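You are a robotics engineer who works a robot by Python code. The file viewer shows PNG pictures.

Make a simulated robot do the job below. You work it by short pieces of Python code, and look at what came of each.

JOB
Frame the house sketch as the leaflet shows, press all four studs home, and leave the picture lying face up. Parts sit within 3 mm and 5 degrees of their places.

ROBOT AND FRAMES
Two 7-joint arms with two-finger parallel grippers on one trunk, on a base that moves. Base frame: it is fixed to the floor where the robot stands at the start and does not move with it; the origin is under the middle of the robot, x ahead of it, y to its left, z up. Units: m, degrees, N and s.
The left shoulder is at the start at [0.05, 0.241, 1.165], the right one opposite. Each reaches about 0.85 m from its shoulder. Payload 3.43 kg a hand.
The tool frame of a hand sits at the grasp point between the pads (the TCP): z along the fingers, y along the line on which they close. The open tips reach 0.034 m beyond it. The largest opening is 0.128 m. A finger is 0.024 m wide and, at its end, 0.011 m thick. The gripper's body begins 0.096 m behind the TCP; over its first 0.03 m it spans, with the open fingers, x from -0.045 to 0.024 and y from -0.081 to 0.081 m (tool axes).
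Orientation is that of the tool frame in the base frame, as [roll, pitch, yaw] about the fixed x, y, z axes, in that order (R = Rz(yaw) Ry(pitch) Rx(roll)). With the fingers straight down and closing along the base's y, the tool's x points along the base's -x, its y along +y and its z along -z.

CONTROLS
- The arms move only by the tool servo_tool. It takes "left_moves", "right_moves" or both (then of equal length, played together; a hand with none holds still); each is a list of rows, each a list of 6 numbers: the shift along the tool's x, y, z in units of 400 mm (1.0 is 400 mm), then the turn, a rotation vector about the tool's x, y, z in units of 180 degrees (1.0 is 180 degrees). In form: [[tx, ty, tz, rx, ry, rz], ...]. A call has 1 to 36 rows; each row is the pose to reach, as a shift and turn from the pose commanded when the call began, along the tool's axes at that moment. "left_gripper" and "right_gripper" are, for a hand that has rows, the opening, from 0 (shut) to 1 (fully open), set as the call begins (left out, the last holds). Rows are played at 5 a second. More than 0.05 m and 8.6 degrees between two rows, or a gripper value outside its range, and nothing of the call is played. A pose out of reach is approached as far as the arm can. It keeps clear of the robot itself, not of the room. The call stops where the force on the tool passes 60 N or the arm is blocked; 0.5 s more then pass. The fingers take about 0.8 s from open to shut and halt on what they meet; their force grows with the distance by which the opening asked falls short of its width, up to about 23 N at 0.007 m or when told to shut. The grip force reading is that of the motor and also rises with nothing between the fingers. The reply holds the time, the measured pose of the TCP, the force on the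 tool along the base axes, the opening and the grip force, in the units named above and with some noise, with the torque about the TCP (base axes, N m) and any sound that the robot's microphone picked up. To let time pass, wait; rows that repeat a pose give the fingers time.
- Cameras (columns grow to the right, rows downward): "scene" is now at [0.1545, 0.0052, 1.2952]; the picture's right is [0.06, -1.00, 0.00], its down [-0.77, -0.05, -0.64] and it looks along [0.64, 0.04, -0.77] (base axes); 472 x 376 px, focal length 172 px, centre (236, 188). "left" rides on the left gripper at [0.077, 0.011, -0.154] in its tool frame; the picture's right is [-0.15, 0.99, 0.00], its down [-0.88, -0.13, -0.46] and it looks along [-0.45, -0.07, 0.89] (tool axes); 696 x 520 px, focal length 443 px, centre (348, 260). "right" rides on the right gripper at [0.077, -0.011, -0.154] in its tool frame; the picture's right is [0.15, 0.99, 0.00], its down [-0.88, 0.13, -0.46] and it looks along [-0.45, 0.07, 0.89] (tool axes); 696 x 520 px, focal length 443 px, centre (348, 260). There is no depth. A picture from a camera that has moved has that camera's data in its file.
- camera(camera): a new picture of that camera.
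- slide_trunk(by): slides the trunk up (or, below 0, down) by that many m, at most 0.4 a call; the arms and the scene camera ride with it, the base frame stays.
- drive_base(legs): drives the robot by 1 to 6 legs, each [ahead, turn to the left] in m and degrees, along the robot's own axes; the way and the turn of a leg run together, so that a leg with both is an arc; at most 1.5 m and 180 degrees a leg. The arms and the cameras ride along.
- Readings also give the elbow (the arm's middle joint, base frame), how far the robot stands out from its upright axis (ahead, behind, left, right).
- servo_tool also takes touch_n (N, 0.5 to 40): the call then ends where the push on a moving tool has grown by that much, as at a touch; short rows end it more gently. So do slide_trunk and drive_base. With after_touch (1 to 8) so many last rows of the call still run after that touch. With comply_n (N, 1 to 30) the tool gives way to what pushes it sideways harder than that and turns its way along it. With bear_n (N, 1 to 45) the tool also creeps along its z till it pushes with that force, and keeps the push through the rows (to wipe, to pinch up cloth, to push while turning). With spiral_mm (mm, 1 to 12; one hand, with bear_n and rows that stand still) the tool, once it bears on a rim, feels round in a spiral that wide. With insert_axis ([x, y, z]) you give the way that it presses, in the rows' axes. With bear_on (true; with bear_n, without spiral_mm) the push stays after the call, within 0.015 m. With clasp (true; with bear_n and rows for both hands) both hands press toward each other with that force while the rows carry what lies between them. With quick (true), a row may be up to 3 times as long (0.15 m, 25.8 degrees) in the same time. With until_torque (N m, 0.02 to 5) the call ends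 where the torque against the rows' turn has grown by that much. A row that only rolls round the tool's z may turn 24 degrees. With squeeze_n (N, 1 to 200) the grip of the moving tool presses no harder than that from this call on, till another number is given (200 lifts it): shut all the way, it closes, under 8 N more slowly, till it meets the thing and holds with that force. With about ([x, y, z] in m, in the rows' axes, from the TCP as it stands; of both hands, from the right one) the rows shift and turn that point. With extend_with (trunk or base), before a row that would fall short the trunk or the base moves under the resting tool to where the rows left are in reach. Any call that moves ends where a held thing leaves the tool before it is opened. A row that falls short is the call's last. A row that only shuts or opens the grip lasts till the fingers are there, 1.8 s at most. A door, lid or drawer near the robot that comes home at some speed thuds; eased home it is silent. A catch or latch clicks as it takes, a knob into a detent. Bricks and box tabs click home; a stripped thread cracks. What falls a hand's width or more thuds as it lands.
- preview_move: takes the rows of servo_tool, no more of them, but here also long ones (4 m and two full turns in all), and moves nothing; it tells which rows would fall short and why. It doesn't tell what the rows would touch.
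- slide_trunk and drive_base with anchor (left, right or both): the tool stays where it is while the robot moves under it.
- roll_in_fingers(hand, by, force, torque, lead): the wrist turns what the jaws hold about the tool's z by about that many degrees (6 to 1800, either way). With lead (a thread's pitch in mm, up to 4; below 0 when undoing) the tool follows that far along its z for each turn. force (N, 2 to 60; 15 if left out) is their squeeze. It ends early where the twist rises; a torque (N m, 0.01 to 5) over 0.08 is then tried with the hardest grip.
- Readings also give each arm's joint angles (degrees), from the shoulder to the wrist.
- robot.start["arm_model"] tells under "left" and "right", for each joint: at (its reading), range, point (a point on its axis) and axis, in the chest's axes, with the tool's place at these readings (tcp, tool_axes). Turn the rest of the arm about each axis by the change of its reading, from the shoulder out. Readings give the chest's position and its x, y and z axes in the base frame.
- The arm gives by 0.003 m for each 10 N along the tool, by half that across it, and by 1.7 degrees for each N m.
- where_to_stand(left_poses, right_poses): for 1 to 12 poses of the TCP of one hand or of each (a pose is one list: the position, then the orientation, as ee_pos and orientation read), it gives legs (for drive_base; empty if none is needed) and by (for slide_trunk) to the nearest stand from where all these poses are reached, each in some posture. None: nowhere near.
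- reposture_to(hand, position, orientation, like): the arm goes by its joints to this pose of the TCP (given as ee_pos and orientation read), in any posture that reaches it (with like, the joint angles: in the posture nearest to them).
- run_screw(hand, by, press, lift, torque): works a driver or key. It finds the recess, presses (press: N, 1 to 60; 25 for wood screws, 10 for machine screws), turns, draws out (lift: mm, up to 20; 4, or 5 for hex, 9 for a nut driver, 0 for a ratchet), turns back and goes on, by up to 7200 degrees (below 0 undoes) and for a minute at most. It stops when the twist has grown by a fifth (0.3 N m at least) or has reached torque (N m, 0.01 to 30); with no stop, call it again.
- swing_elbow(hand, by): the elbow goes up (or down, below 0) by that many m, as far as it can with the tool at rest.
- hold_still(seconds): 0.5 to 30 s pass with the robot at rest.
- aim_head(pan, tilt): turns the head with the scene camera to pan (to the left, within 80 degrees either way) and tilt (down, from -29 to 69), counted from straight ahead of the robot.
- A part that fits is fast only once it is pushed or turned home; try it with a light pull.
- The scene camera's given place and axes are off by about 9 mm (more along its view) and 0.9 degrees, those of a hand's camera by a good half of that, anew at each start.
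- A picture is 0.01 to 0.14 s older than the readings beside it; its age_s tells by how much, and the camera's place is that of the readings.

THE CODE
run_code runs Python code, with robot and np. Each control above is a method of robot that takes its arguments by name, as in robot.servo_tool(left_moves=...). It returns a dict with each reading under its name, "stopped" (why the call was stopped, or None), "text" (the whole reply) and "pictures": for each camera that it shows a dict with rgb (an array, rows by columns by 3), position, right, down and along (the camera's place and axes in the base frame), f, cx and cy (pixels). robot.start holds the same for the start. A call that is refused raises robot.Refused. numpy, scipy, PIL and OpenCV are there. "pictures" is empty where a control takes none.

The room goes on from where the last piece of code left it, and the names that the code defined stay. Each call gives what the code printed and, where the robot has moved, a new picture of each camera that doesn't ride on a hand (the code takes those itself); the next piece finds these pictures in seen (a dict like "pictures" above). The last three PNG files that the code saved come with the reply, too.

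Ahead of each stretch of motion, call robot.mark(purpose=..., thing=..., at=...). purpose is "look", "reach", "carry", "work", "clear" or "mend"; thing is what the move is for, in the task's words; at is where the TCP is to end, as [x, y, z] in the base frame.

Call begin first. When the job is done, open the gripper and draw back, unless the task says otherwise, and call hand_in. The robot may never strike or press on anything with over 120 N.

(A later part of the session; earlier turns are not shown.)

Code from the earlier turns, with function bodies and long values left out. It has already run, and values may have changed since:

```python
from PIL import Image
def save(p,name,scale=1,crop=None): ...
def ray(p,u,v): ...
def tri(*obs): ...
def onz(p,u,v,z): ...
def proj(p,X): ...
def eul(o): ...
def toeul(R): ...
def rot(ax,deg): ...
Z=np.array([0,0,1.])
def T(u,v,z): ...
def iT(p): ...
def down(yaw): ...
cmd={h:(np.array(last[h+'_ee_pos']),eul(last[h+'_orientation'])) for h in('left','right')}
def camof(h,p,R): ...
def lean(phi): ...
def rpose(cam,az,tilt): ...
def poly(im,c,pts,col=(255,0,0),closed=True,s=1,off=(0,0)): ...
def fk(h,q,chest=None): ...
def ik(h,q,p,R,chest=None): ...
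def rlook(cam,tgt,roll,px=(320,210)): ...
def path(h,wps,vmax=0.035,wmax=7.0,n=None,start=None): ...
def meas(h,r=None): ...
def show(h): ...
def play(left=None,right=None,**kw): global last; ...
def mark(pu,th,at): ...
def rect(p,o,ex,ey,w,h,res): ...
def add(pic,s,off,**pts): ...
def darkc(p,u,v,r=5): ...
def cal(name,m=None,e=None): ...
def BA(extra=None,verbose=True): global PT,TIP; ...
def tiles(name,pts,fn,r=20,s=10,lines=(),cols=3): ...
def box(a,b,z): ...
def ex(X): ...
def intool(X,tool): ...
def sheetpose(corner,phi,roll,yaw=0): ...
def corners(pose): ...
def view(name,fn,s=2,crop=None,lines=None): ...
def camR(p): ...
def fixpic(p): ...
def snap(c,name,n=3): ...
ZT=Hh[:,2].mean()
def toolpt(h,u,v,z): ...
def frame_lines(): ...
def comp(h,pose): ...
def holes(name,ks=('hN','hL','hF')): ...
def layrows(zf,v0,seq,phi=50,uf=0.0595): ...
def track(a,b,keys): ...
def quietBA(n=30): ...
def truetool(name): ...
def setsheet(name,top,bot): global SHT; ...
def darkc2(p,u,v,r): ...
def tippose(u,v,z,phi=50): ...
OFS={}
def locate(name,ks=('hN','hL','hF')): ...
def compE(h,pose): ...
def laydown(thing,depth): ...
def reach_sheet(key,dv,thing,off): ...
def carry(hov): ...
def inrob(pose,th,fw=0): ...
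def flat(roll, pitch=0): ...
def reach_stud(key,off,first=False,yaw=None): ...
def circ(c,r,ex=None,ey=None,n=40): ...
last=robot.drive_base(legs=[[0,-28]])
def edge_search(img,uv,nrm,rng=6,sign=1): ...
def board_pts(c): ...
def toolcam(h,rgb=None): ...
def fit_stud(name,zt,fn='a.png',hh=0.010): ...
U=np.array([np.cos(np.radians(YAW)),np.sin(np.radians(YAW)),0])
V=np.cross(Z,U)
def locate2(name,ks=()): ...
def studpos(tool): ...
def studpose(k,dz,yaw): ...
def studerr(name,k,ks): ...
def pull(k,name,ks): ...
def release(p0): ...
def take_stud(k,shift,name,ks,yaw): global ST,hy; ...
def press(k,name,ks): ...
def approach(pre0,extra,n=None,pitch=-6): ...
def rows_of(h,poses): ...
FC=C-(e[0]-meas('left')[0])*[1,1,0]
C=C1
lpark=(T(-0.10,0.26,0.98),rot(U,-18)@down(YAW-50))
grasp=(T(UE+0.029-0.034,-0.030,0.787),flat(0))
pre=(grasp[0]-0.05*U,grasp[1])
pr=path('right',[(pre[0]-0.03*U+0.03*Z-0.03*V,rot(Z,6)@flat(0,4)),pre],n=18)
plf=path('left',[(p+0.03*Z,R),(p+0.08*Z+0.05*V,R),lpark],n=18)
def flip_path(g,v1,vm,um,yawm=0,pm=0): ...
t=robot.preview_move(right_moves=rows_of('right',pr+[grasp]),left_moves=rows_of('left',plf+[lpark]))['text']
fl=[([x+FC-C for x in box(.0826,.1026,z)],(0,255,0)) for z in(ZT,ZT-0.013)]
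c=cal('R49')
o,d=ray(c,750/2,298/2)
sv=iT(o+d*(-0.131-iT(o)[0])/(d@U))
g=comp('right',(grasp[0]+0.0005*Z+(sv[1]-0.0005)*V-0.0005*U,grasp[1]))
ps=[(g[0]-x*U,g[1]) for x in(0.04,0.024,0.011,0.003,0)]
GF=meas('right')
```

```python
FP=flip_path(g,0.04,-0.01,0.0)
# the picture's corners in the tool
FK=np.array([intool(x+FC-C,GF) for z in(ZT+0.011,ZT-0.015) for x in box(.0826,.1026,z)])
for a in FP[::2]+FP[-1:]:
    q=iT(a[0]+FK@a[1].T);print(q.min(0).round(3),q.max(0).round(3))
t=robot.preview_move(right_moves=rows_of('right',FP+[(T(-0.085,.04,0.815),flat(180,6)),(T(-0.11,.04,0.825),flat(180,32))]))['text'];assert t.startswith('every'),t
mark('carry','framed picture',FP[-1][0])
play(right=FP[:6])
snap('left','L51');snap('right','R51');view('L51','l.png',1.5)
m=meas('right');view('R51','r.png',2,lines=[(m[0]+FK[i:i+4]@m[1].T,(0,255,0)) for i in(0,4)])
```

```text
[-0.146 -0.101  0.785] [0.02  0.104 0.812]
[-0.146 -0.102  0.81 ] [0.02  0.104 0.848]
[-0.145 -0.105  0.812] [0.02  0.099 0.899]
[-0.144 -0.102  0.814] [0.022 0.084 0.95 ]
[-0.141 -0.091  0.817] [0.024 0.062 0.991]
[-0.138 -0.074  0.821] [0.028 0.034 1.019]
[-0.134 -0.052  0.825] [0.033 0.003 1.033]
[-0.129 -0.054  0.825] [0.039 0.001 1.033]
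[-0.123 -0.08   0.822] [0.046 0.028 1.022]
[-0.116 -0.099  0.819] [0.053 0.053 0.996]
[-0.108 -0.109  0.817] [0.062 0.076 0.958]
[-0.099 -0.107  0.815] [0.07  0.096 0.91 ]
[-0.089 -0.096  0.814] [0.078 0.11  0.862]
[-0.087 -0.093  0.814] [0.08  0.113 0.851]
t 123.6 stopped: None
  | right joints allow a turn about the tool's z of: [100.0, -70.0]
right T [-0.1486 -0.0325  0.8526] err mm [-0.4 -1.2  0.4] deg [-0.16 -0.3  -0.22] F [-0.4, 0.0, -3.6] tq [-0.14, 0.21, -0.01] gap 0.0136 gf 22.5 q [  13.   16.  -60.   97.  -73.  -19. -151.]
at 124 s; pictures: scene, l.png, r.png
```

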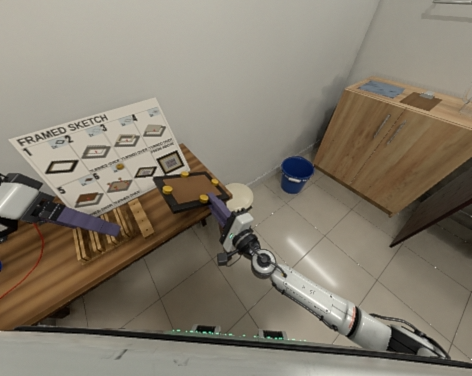

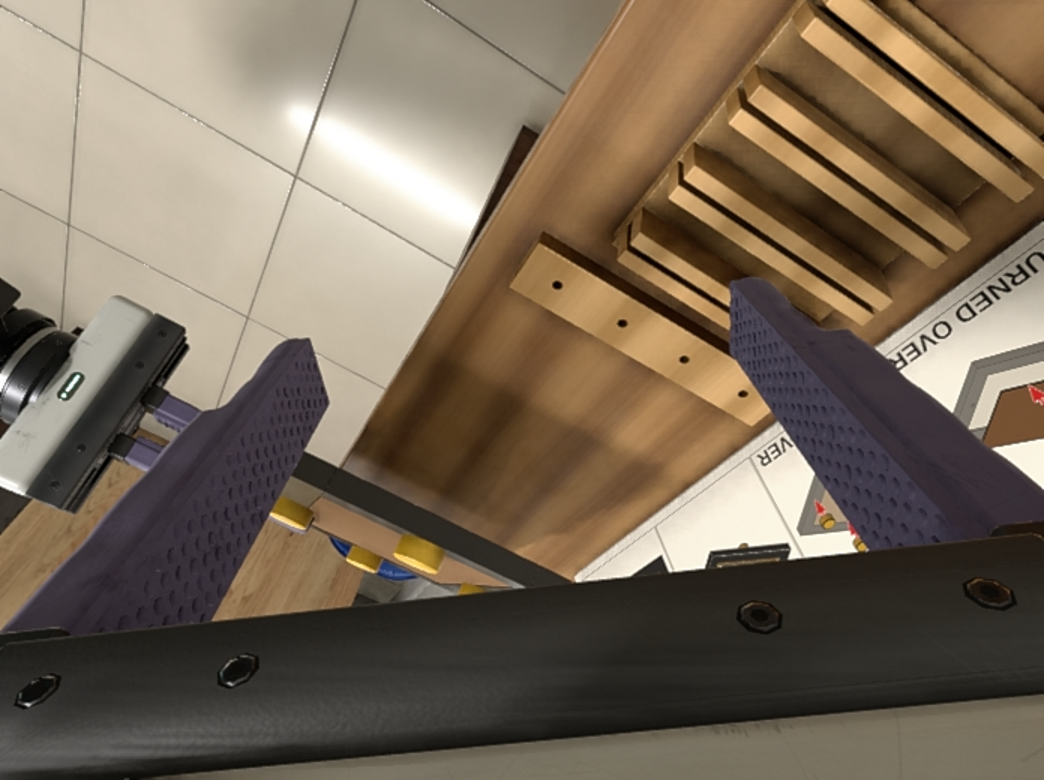

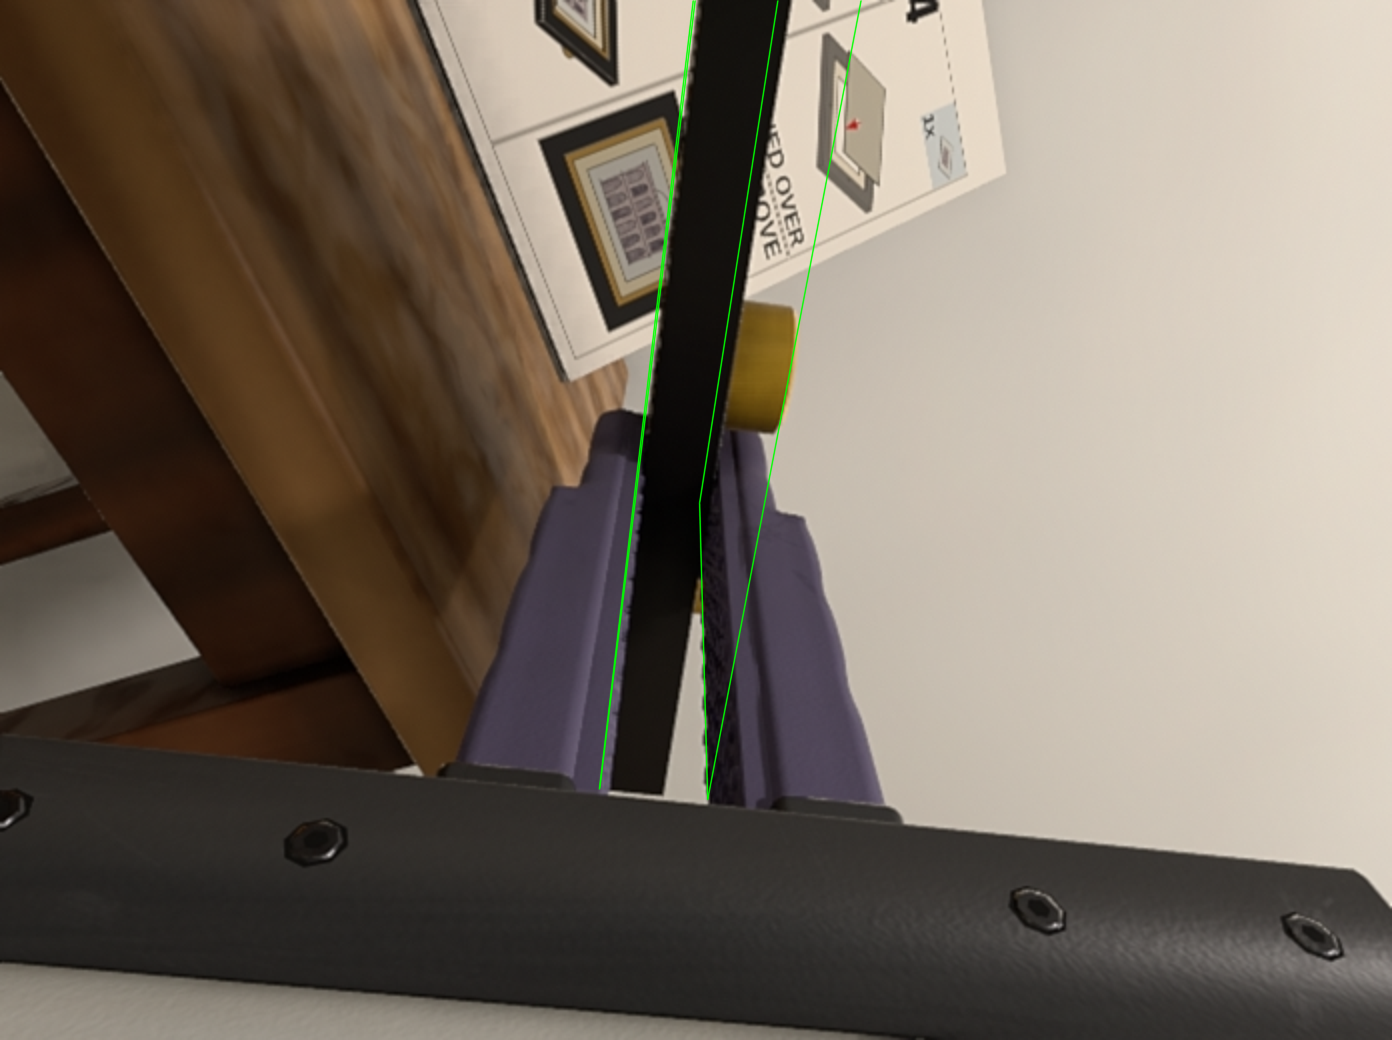

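```python
t=robot.preview_move(right_moves=rows_of('right',FP[6:]+[(T(-0.085,.04,0.815),flat(180,6)),(T(-0.09,.04,0.82),flat(180,20)),(T(-0.11,.04,0.825),flat(180,32))]))['text'];print(t)
if t.startswith('every'):
    mark('carry','framed picture',FP[-1][0]);play(right=FP[6:]);print(last['right_elbow'])
    snap('left','L52');snap('right','R52');view('L52','l.png',2)
    m=meas('right');view('R52','r.png',2,lines=[(m[0]+FK[i:i+4]@m[1].T,(0,255,0)) for i in(0,4)])
```

```text
every row is in reach
t 129.3 stopped: None
  | right joints allow a turn about the tool's z of: [0.0, -220.0]
right T [-0.0895  0.0397  0.8406] err mm [-0.1 -0.3 -2.7] deg [ 0.37  0.18 -0.3 ] F [-0.2, -0.8, -3.2] tq [0.04, 0.3, -0.02] gap 0.0136 gf 23.0 q [ 15.   0. -63.  84. -63. -23. -12.]
[0.0167, -0.2634, 0.873]
at 129 s; pictures: scene, l.png, r.png
```

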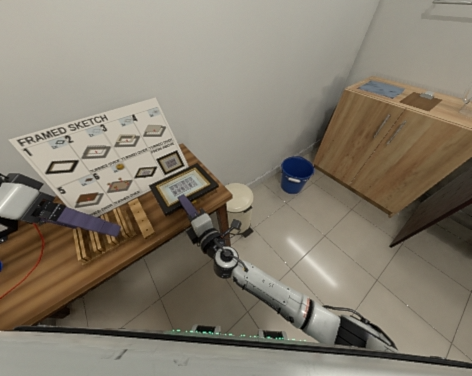

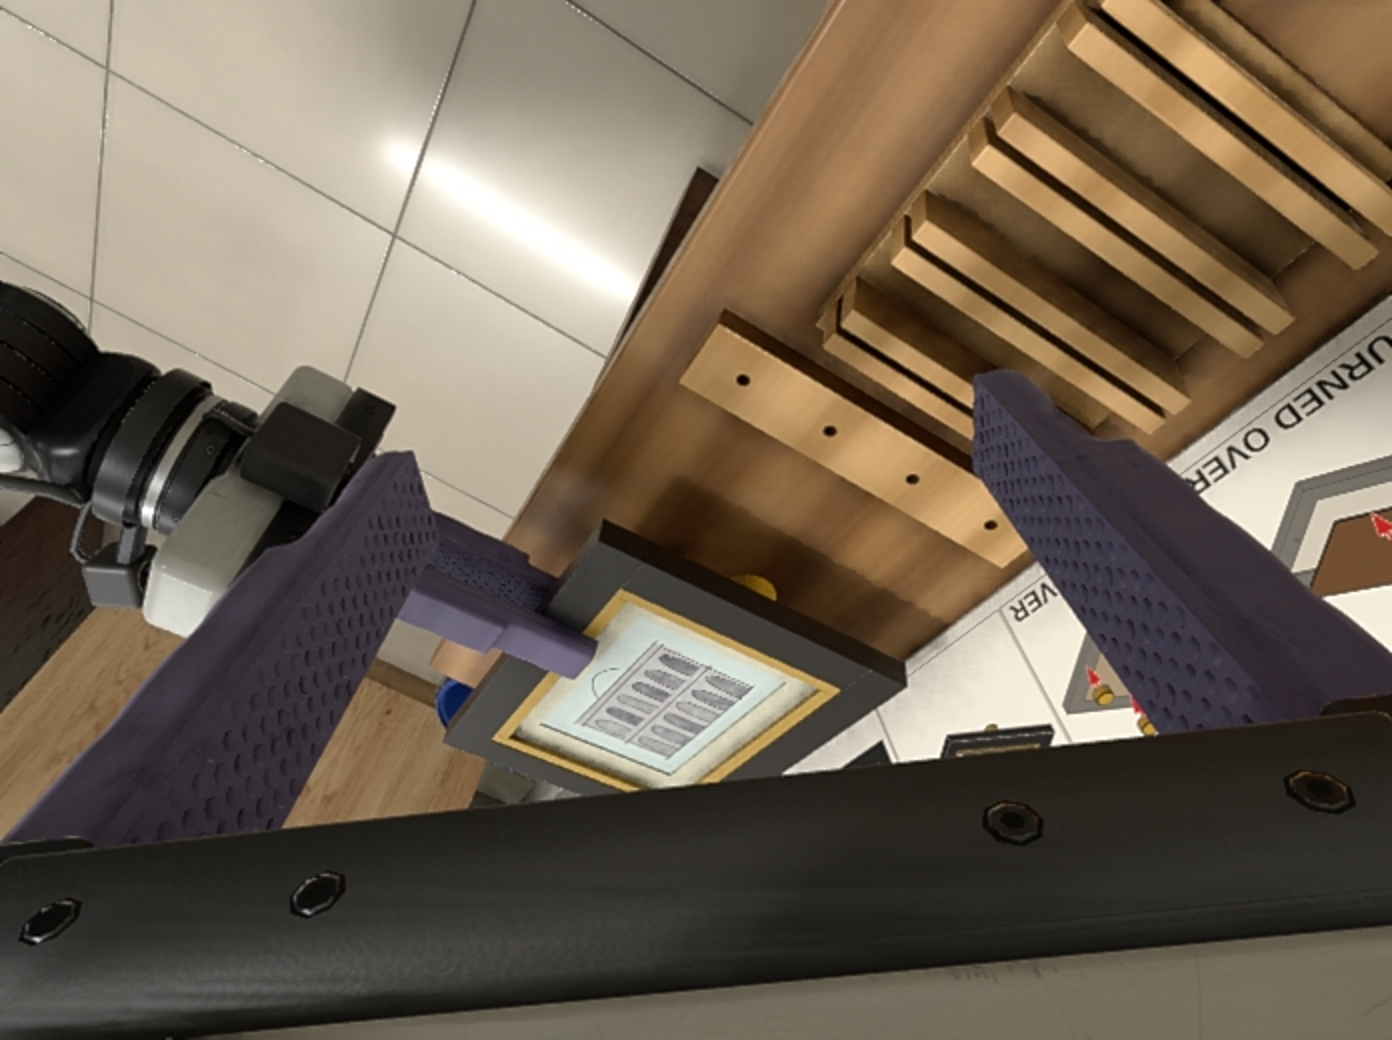

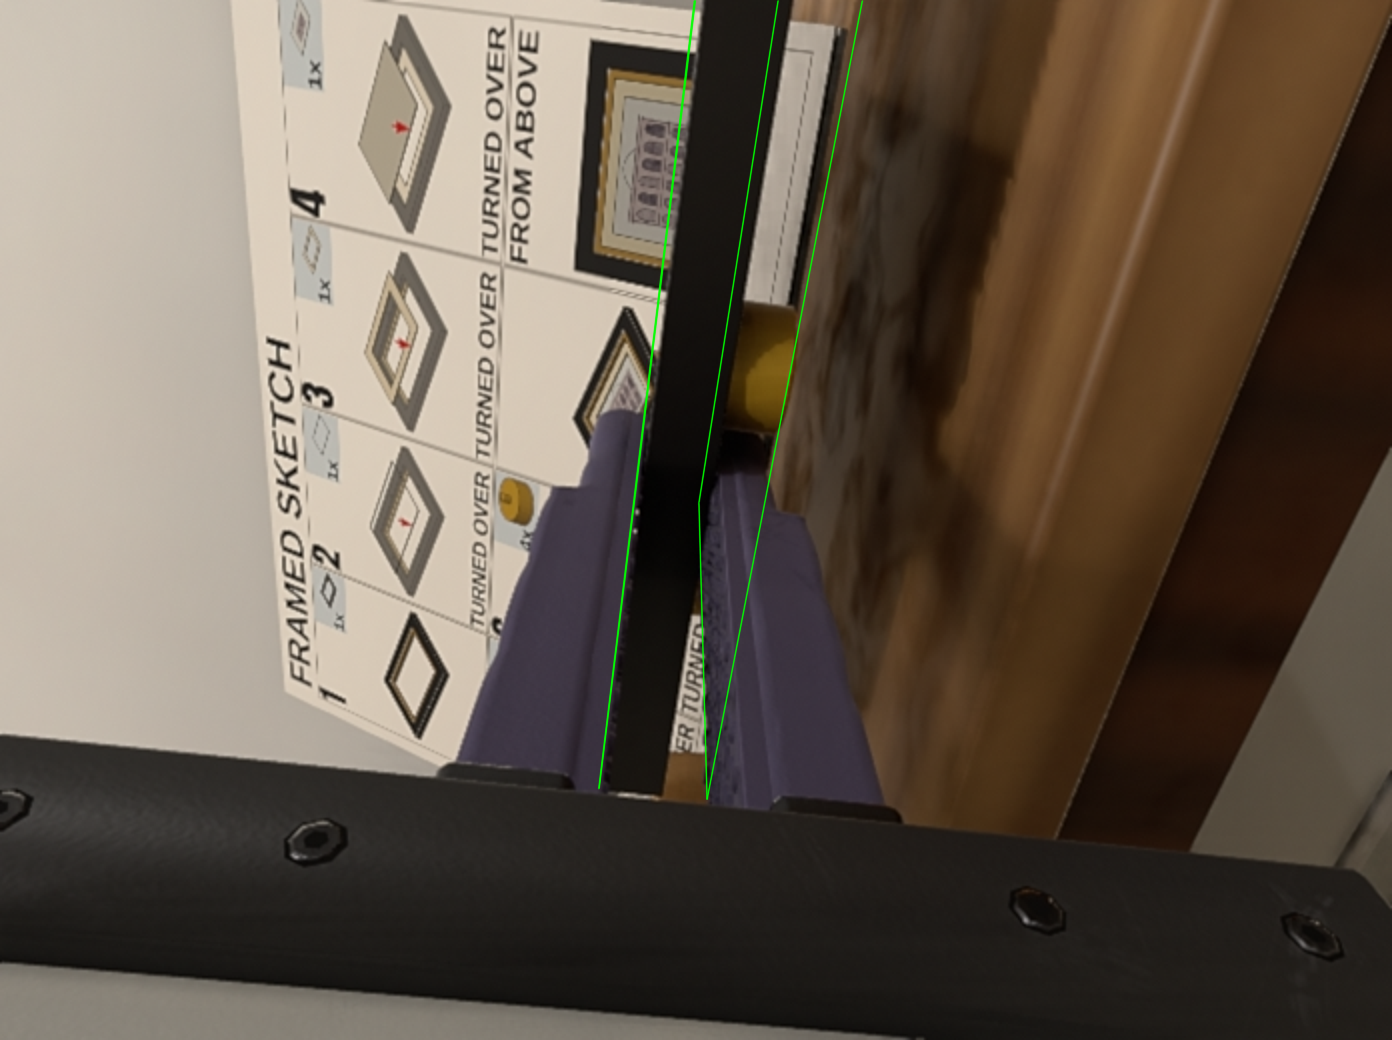

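```python
ts=[comp('right',(T(u,0.04,z),flat(180,a))) for u,z,a in[(-0.087,0.830,5),(-0.085,0.821,5.5),(-0.085,0.8175,5.5),(-0.085,0.8155,5.5),(-0.085,0.814,5.5),(-0.085,0.8128,5.5)]]
def outrows(uN,zt=0.780,gap=0.028):
    o=[]
    for phi,d in[(12,.030),(19,.028),(26,.0225),(32,.015),(35,.009),(35,.004),(35,0)]:
        R=flat(180,phi);a=R[:,2];n=-R[:,1];f=np.radians(phi)
        N=T(uN,0.04,zt+0.003+d*np.sin(f)+0.0115*np.cos(f));o.append((N+(d-0.034)*a+gap/2*n,R))
    p,R=o[-1]
    return o+[(p-0.005*U,R),(p-0.014*U+0.002*Z,R),(p-0.03*U+0.012*Z,R)]
print(np.array([iT(a[0]) for a in outrows(-0.082)]))
t=robot.preview_move(right_moves=rows_of('right',ts+[comp('right',a) for a in outrows(-0.082)]))['text'];print(t)
if t.startswith('every'):
    mark('carry','framed picture',ts[-1][0]);play(right=ts,touch_n=2.0)
    snap('left','L53');snap('right','R53');view('L53','l.png',2);view('R53','r.png',2)
```

```text
[[-0.083   0.04    0.815 ]
 [-0.0831  0.04    0.8182]
 [-0.0862  0.04    0.8208]
 [-0.0907  0.04    0.8226]
 [-0.0944  0.04    0.8234]
 [-0.0985  0.04    0.8234]
 [-0.1018  0.04    0.8234]
 [-0.1068  0.04    0.8234]
 [-0.1158  0.04    0.8254]
 [-0.1318  0.04    0.8354]]
every row is in reach
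t 132.0 stopped: None
  | right joints allow a turn about the tool's z of: [0.0, -220.0]
right T [-0.0838  0.0388  0.8148] err mm [ 1.1 -1.5 -0.7] deg [ 0.12 -0.08 -0.05] F [-0.8, -0.8, -2.9] tq [0.03, 0.26, 0.0] gap 0.0136 gf 22.9 q [ 16.  -1. -62.  79. -70. -20.  -5.]
at 132 s; pictures: scene, l.png, r.png
```

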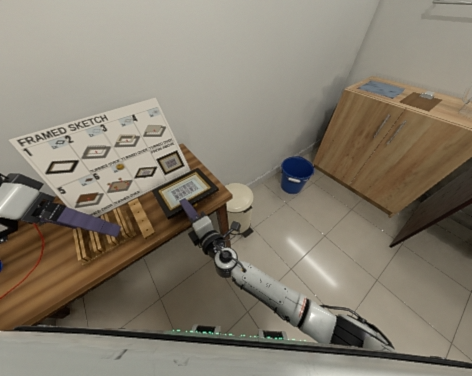

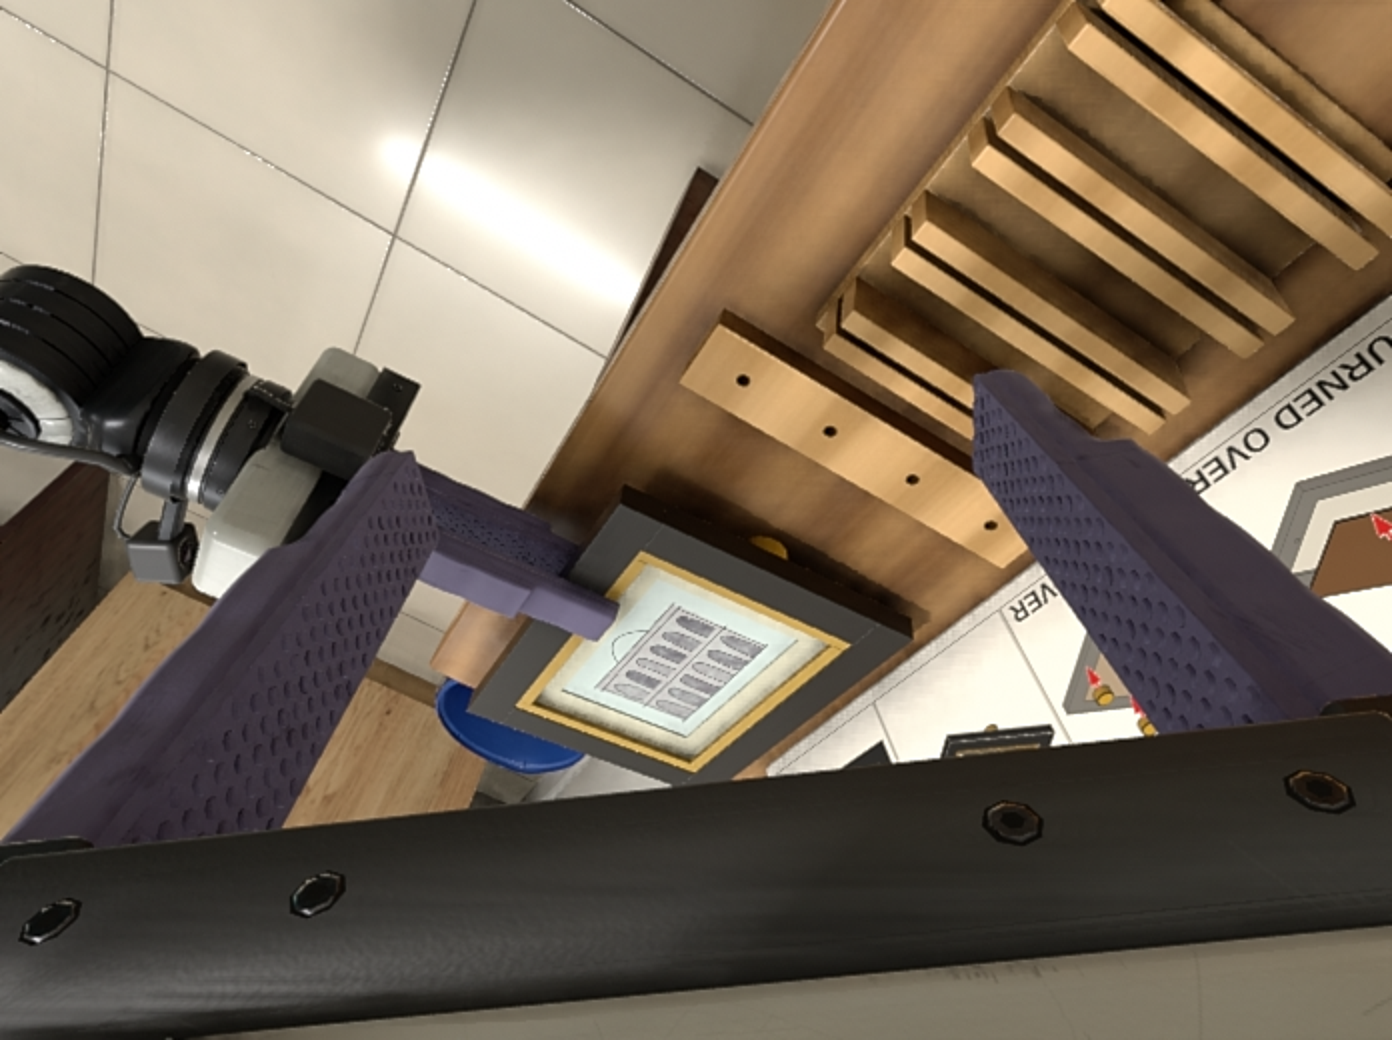

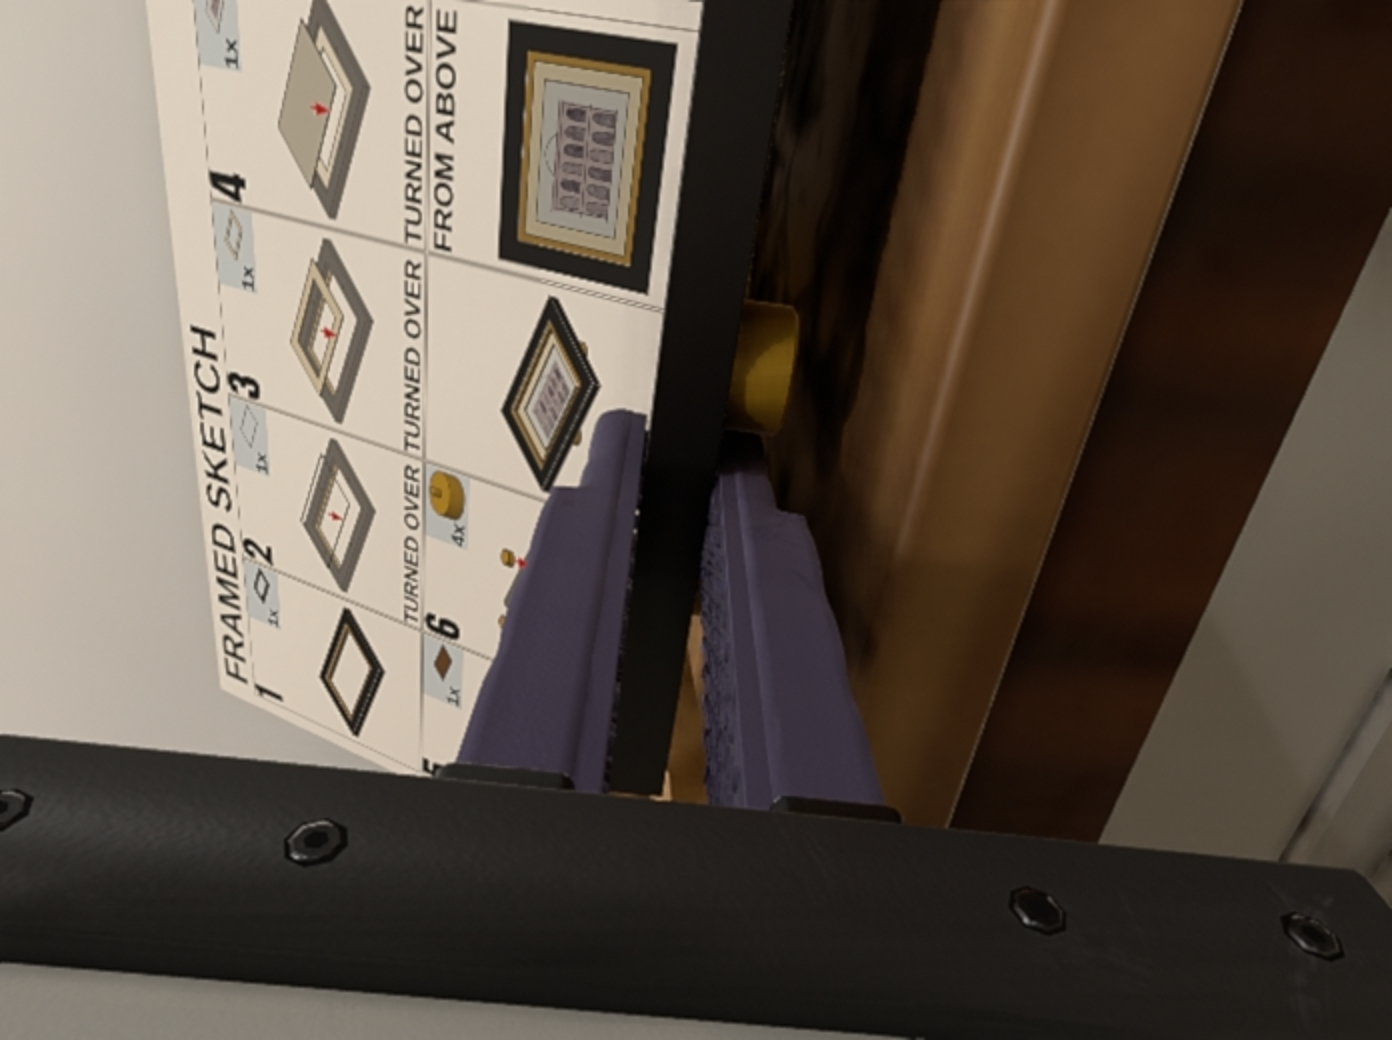

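```python
OFS['right']=(cmd['right'][0]-meas('right')[0]+0.0005*Z,np.eye(3))
p,R=cmd['right'];mark('carry','framed picture',p-0.0015*Z)
play(right=[(p-0.0015*Z,R)],right_gripper=0.028/0.128)
ts=[compE('right',(a[0]-0.001*V,a[1])) for a in outrows(-0.081,0.7795)]
t=robot.preview_move(right_moves=rows_of('right',ts))['text'];assert t.startswith('every'),t
mark('clear','framed picture',ts[-1][0]);play(right=ts[:6])
snap('left','L54');snap('right','R54');view('L54','l.png',2);view('R54','r.png',2)
```

```text
t 133.3 stopped: None
  | right joints allow a turn about the tool's z of: [0.0, -220.0]
right T [-0.085   0.0403  0.8145] err mm [-0.1 -0.   0.5] deg [ 0.22 -0.06 -0.05] F [1.7, 0.4, -1.1] tq [0.04, -0.04, -0.01] gap 0.0281 gf 0.9 q [ 15.  -1. -62.  79. -70. -20.  -5.]
t 134.9 stopped: None
  | right joints allow a turn about the tool's z of: [50.0, -190.0]
right T [-0.1002  0.0393  0.8236] err mm [-1.5 -1.2 -0.5] deg [-0.02  0.1  -0.15] F [-0.7, 0.0, -0.6] tq [0.03, 0.01, 0.0] gap 0.0281 gf 1.4 q [ 36.   2. -74.  94.  -1. -58. -45.]
at 135 s; pictures: scene, l.png, r.png
```

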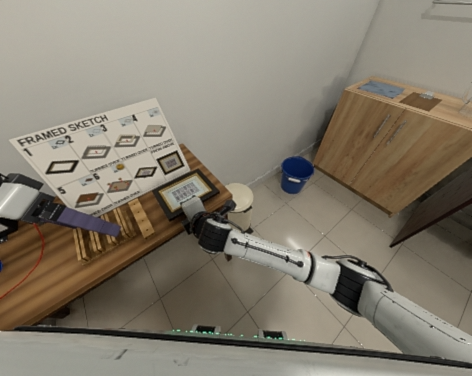

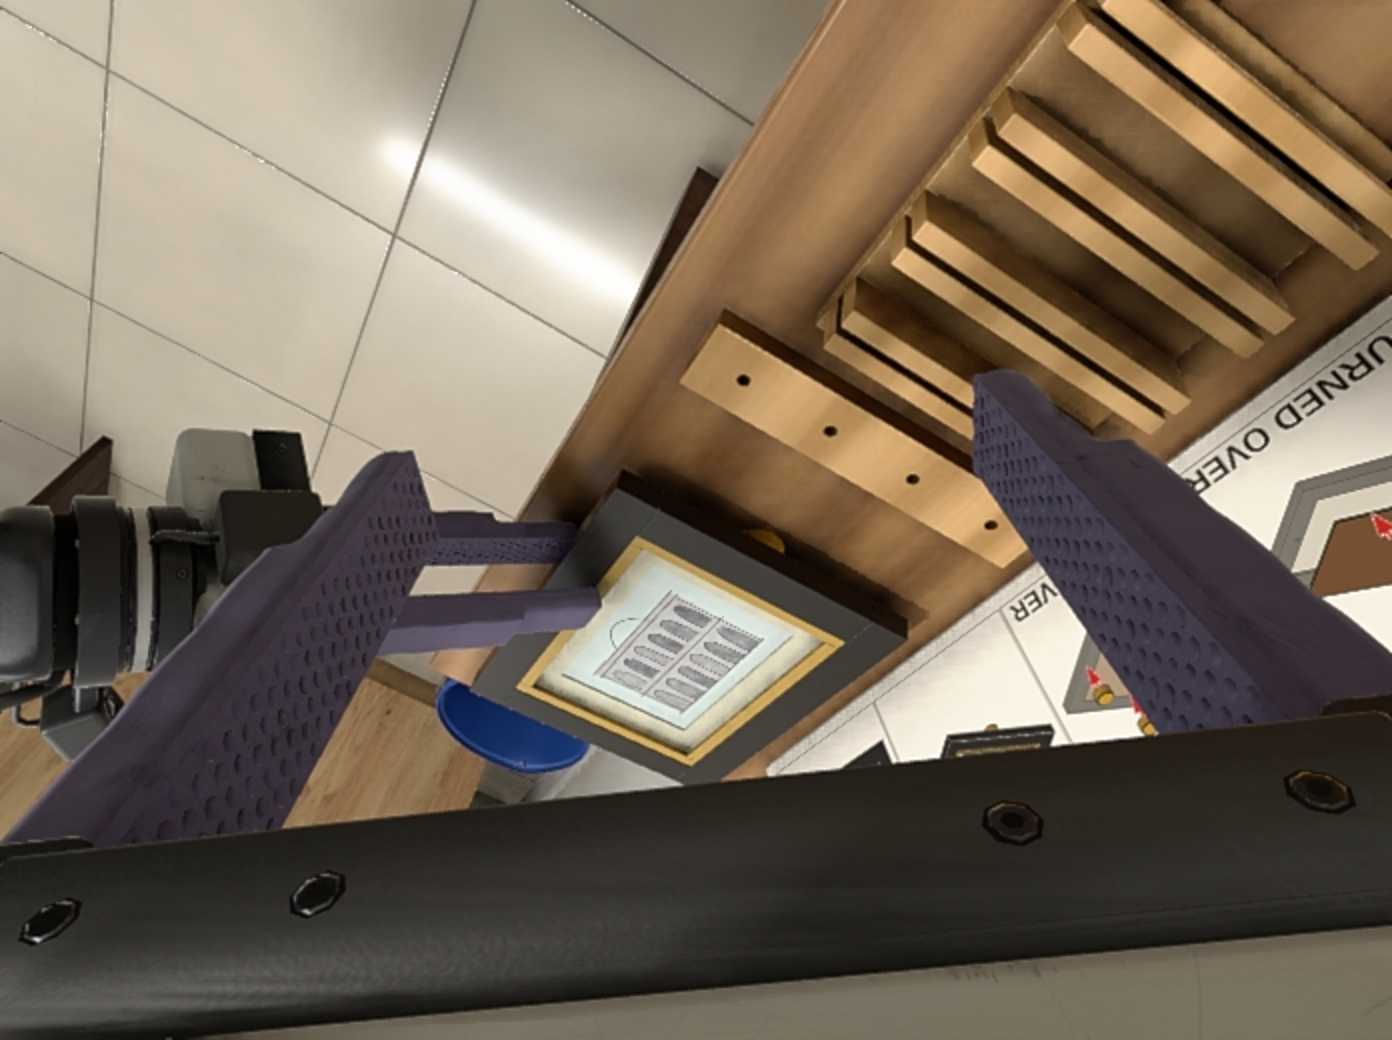

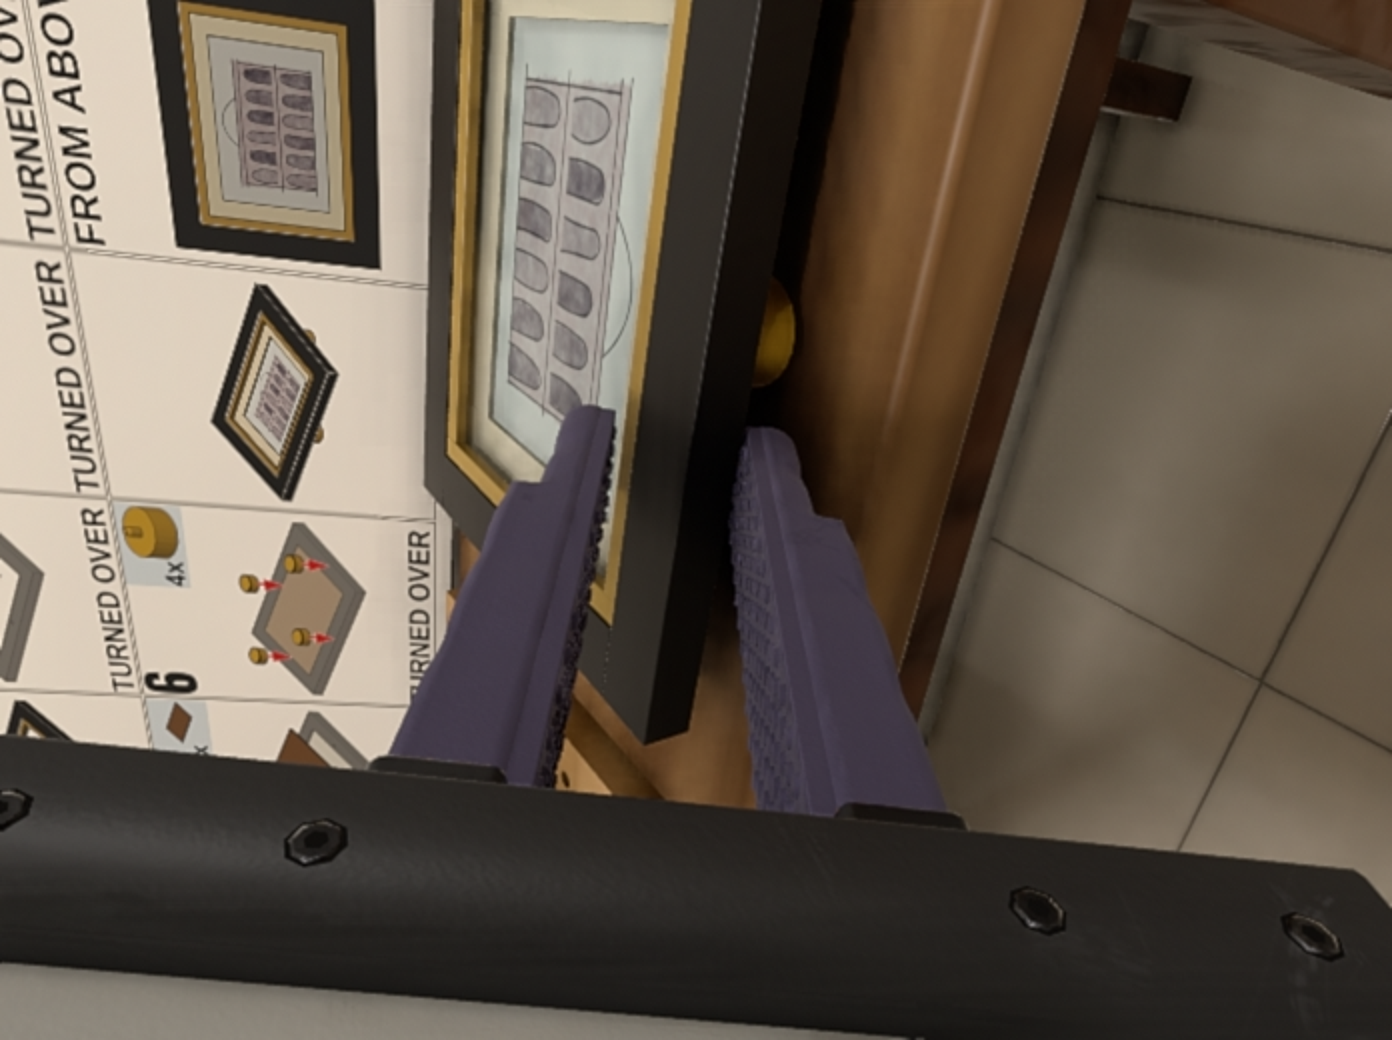

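```python
p,R=cmd['right']
a=[(p-x*U+z*Z,R) for x,z in[(.003,-.0004),(.007,-.0006),(.012,-.0006),(.02,0),(.035,.008),(.052,.025)]]
b=path('right',[(p-0.12*U+0.13*Z-0.02*V,R)],start=a[-1],vmax=0.03)
t=robot.preview_move(right_moves=rows_of('right',a+b))['text'];assert t.startswith('every'),t
mark('clear','framed picture',b[-1][0]);play(right=a);play(right=b,right_gripper=1.0)
snap('left','L55');snap('right','R55');view('L55','l.png',2);view('R55','r.png',2)
Image.fromarray(np.hstack([rect(cal(n),T(.11,.14,0.8045),-V,-U,0.28,0.24,0.0004) for n in('L55','R55')])).save('a.png')
```

```text
t 136.5 stopped: None
  | right joints allow a turn about the tool's z of: [50.0, -210.0]
right T [-0.151   0.0394  0.8498] err mm [-0.3 -1.1  0.7] deg [-0.08 -0.12 -0.05] F [-0.3, 0.4, -0.2] tq [0.03, -0.02, 0.01] gap 0.0278 gf 0.1 q [ 33.   8. -74. 108.  -2. -66. -45.]
t 138.0 stopped: None
  | right joints allow a turn about the tool's z of: [60.0, -230.0]
right T [-0.218   0.0184  0.9561] err mm [ 0.6 -2.1  2. ] deg [ 0.04 -0.2  -0.05] F [-0.1, -0.7, -0.5] tq [0.02, 0.03, 0.01] gap 0.1274 gf 0.2 q [ 37.  12. -68. 132.   7. -87. -47.]
at 138 s; pictures: scene, l.png, r.png, a.png
```

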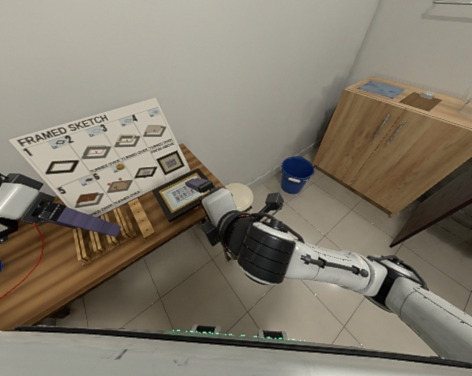

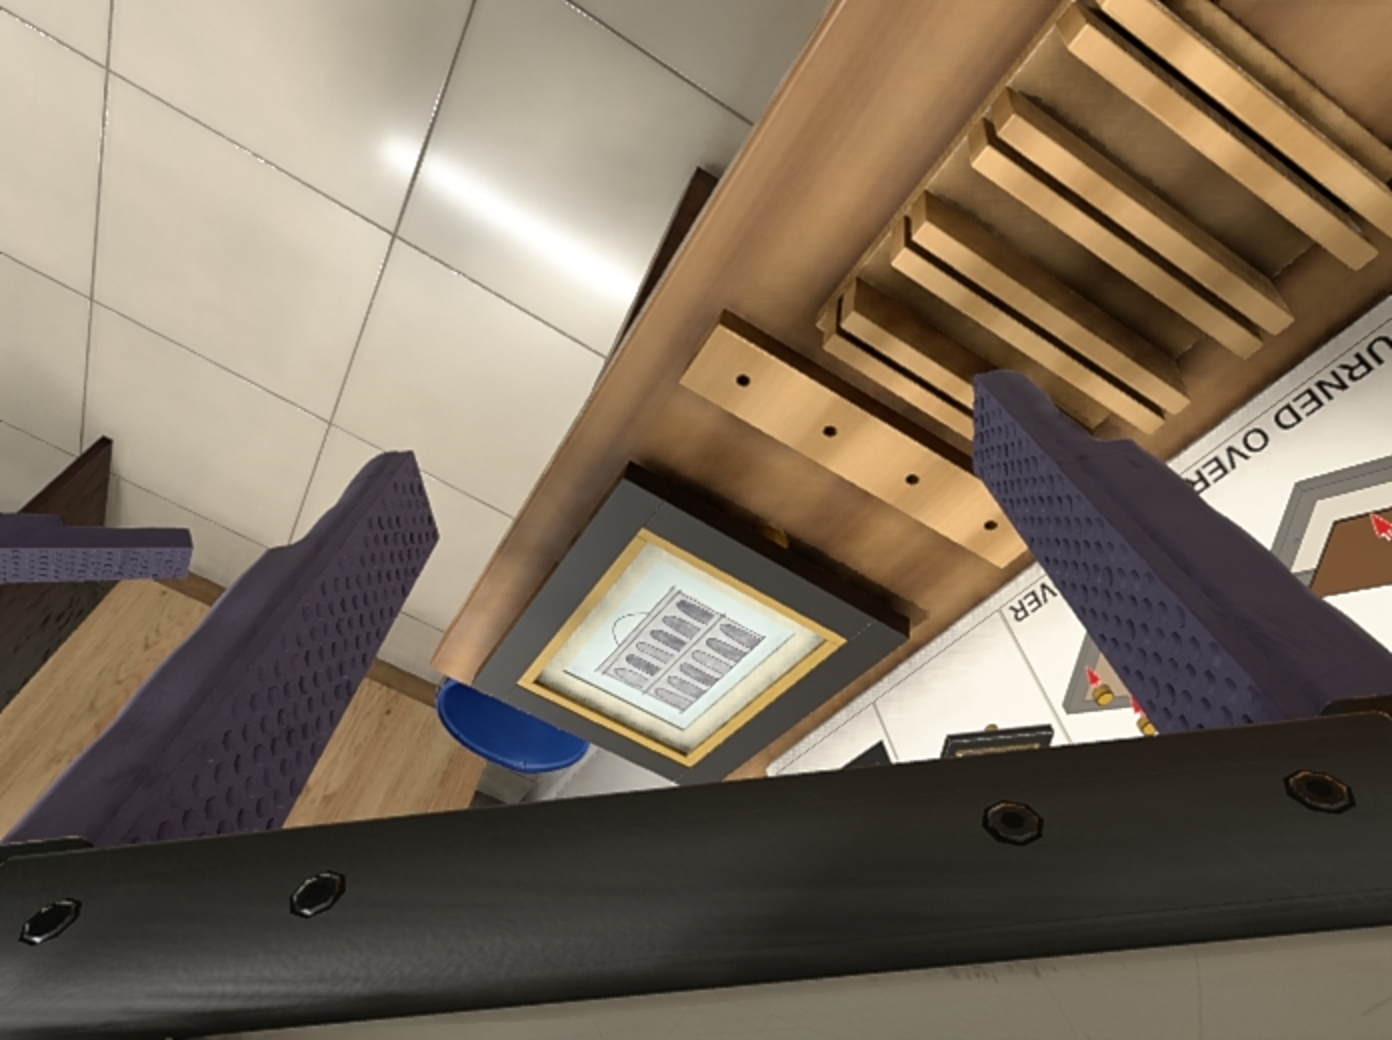

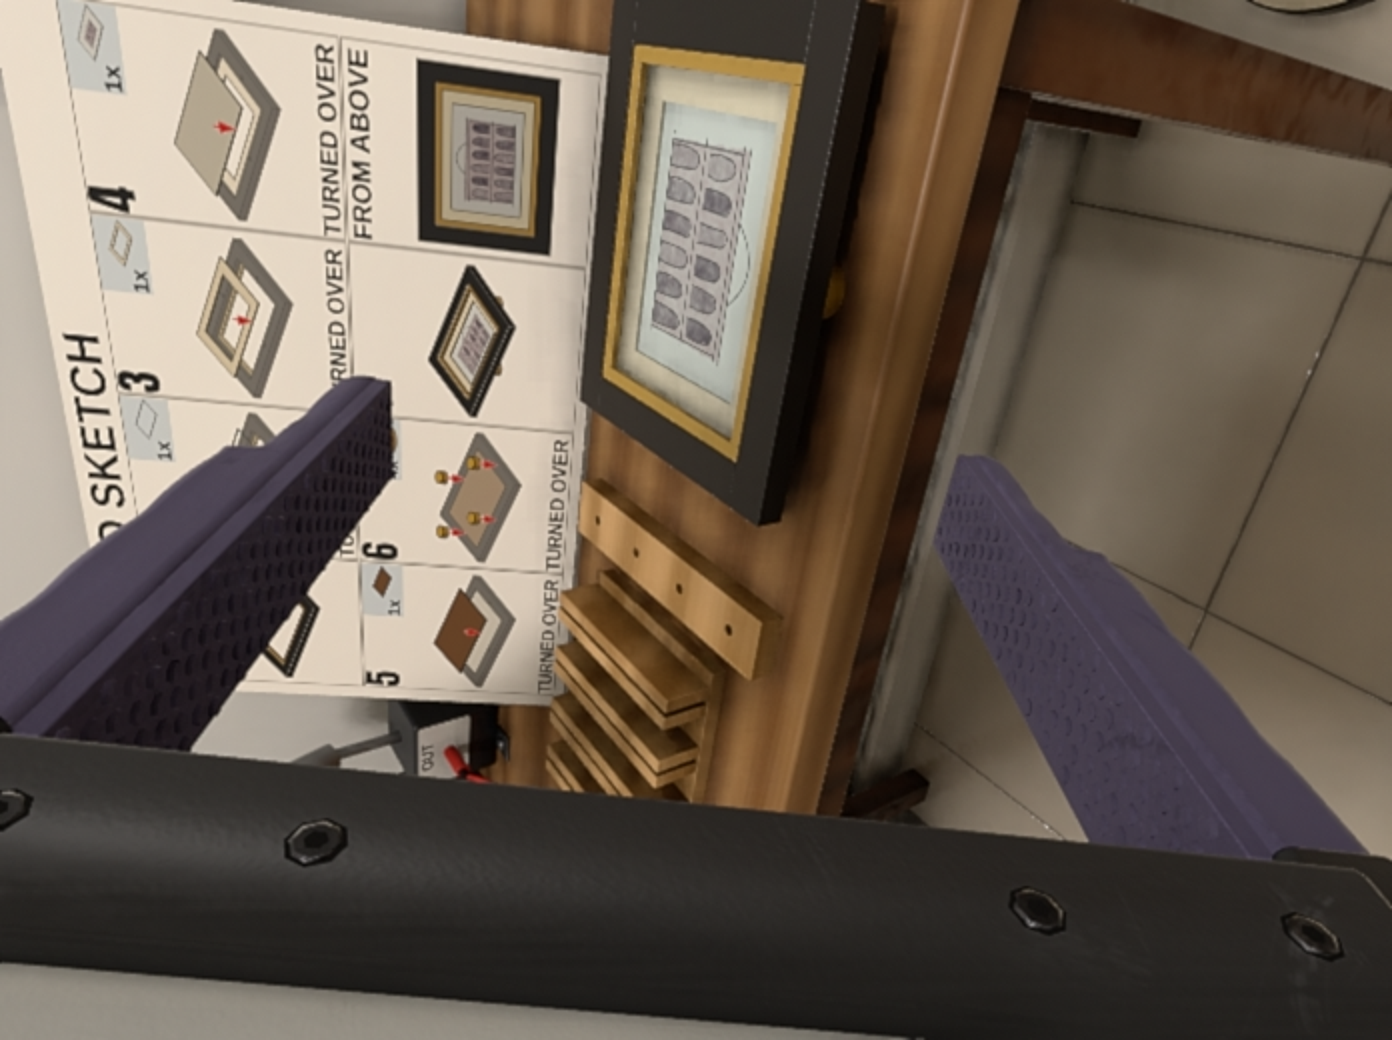

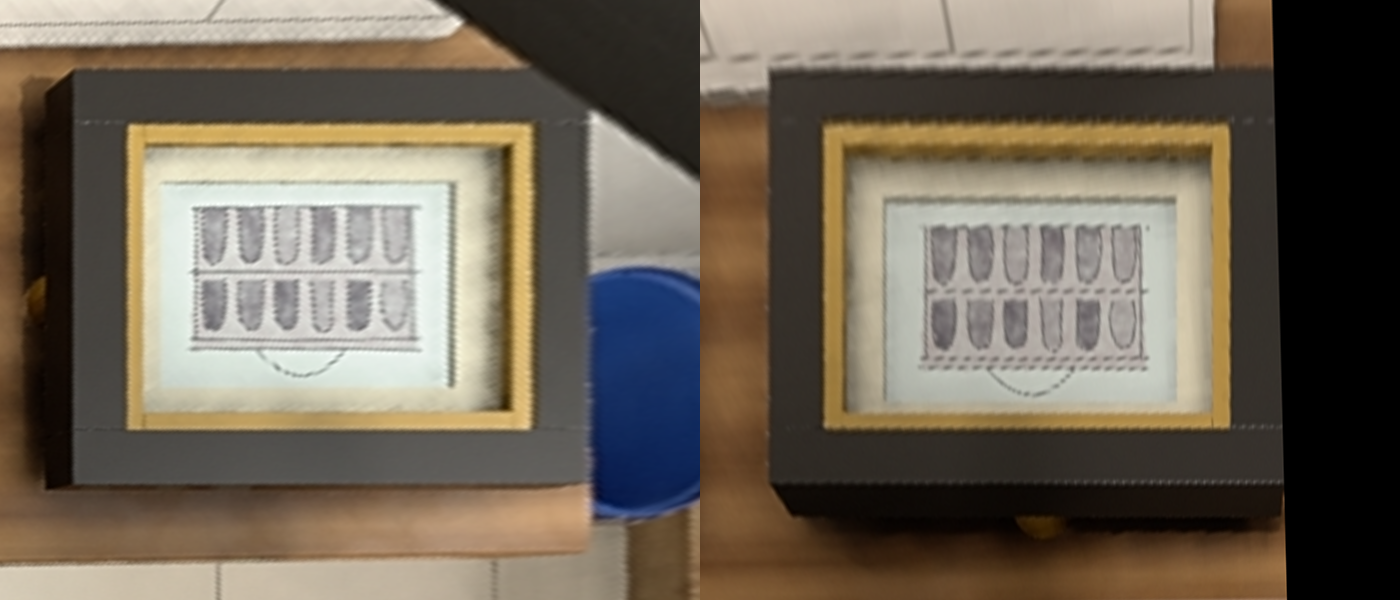

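Request:
hand_in()

```text
Handed in.
```

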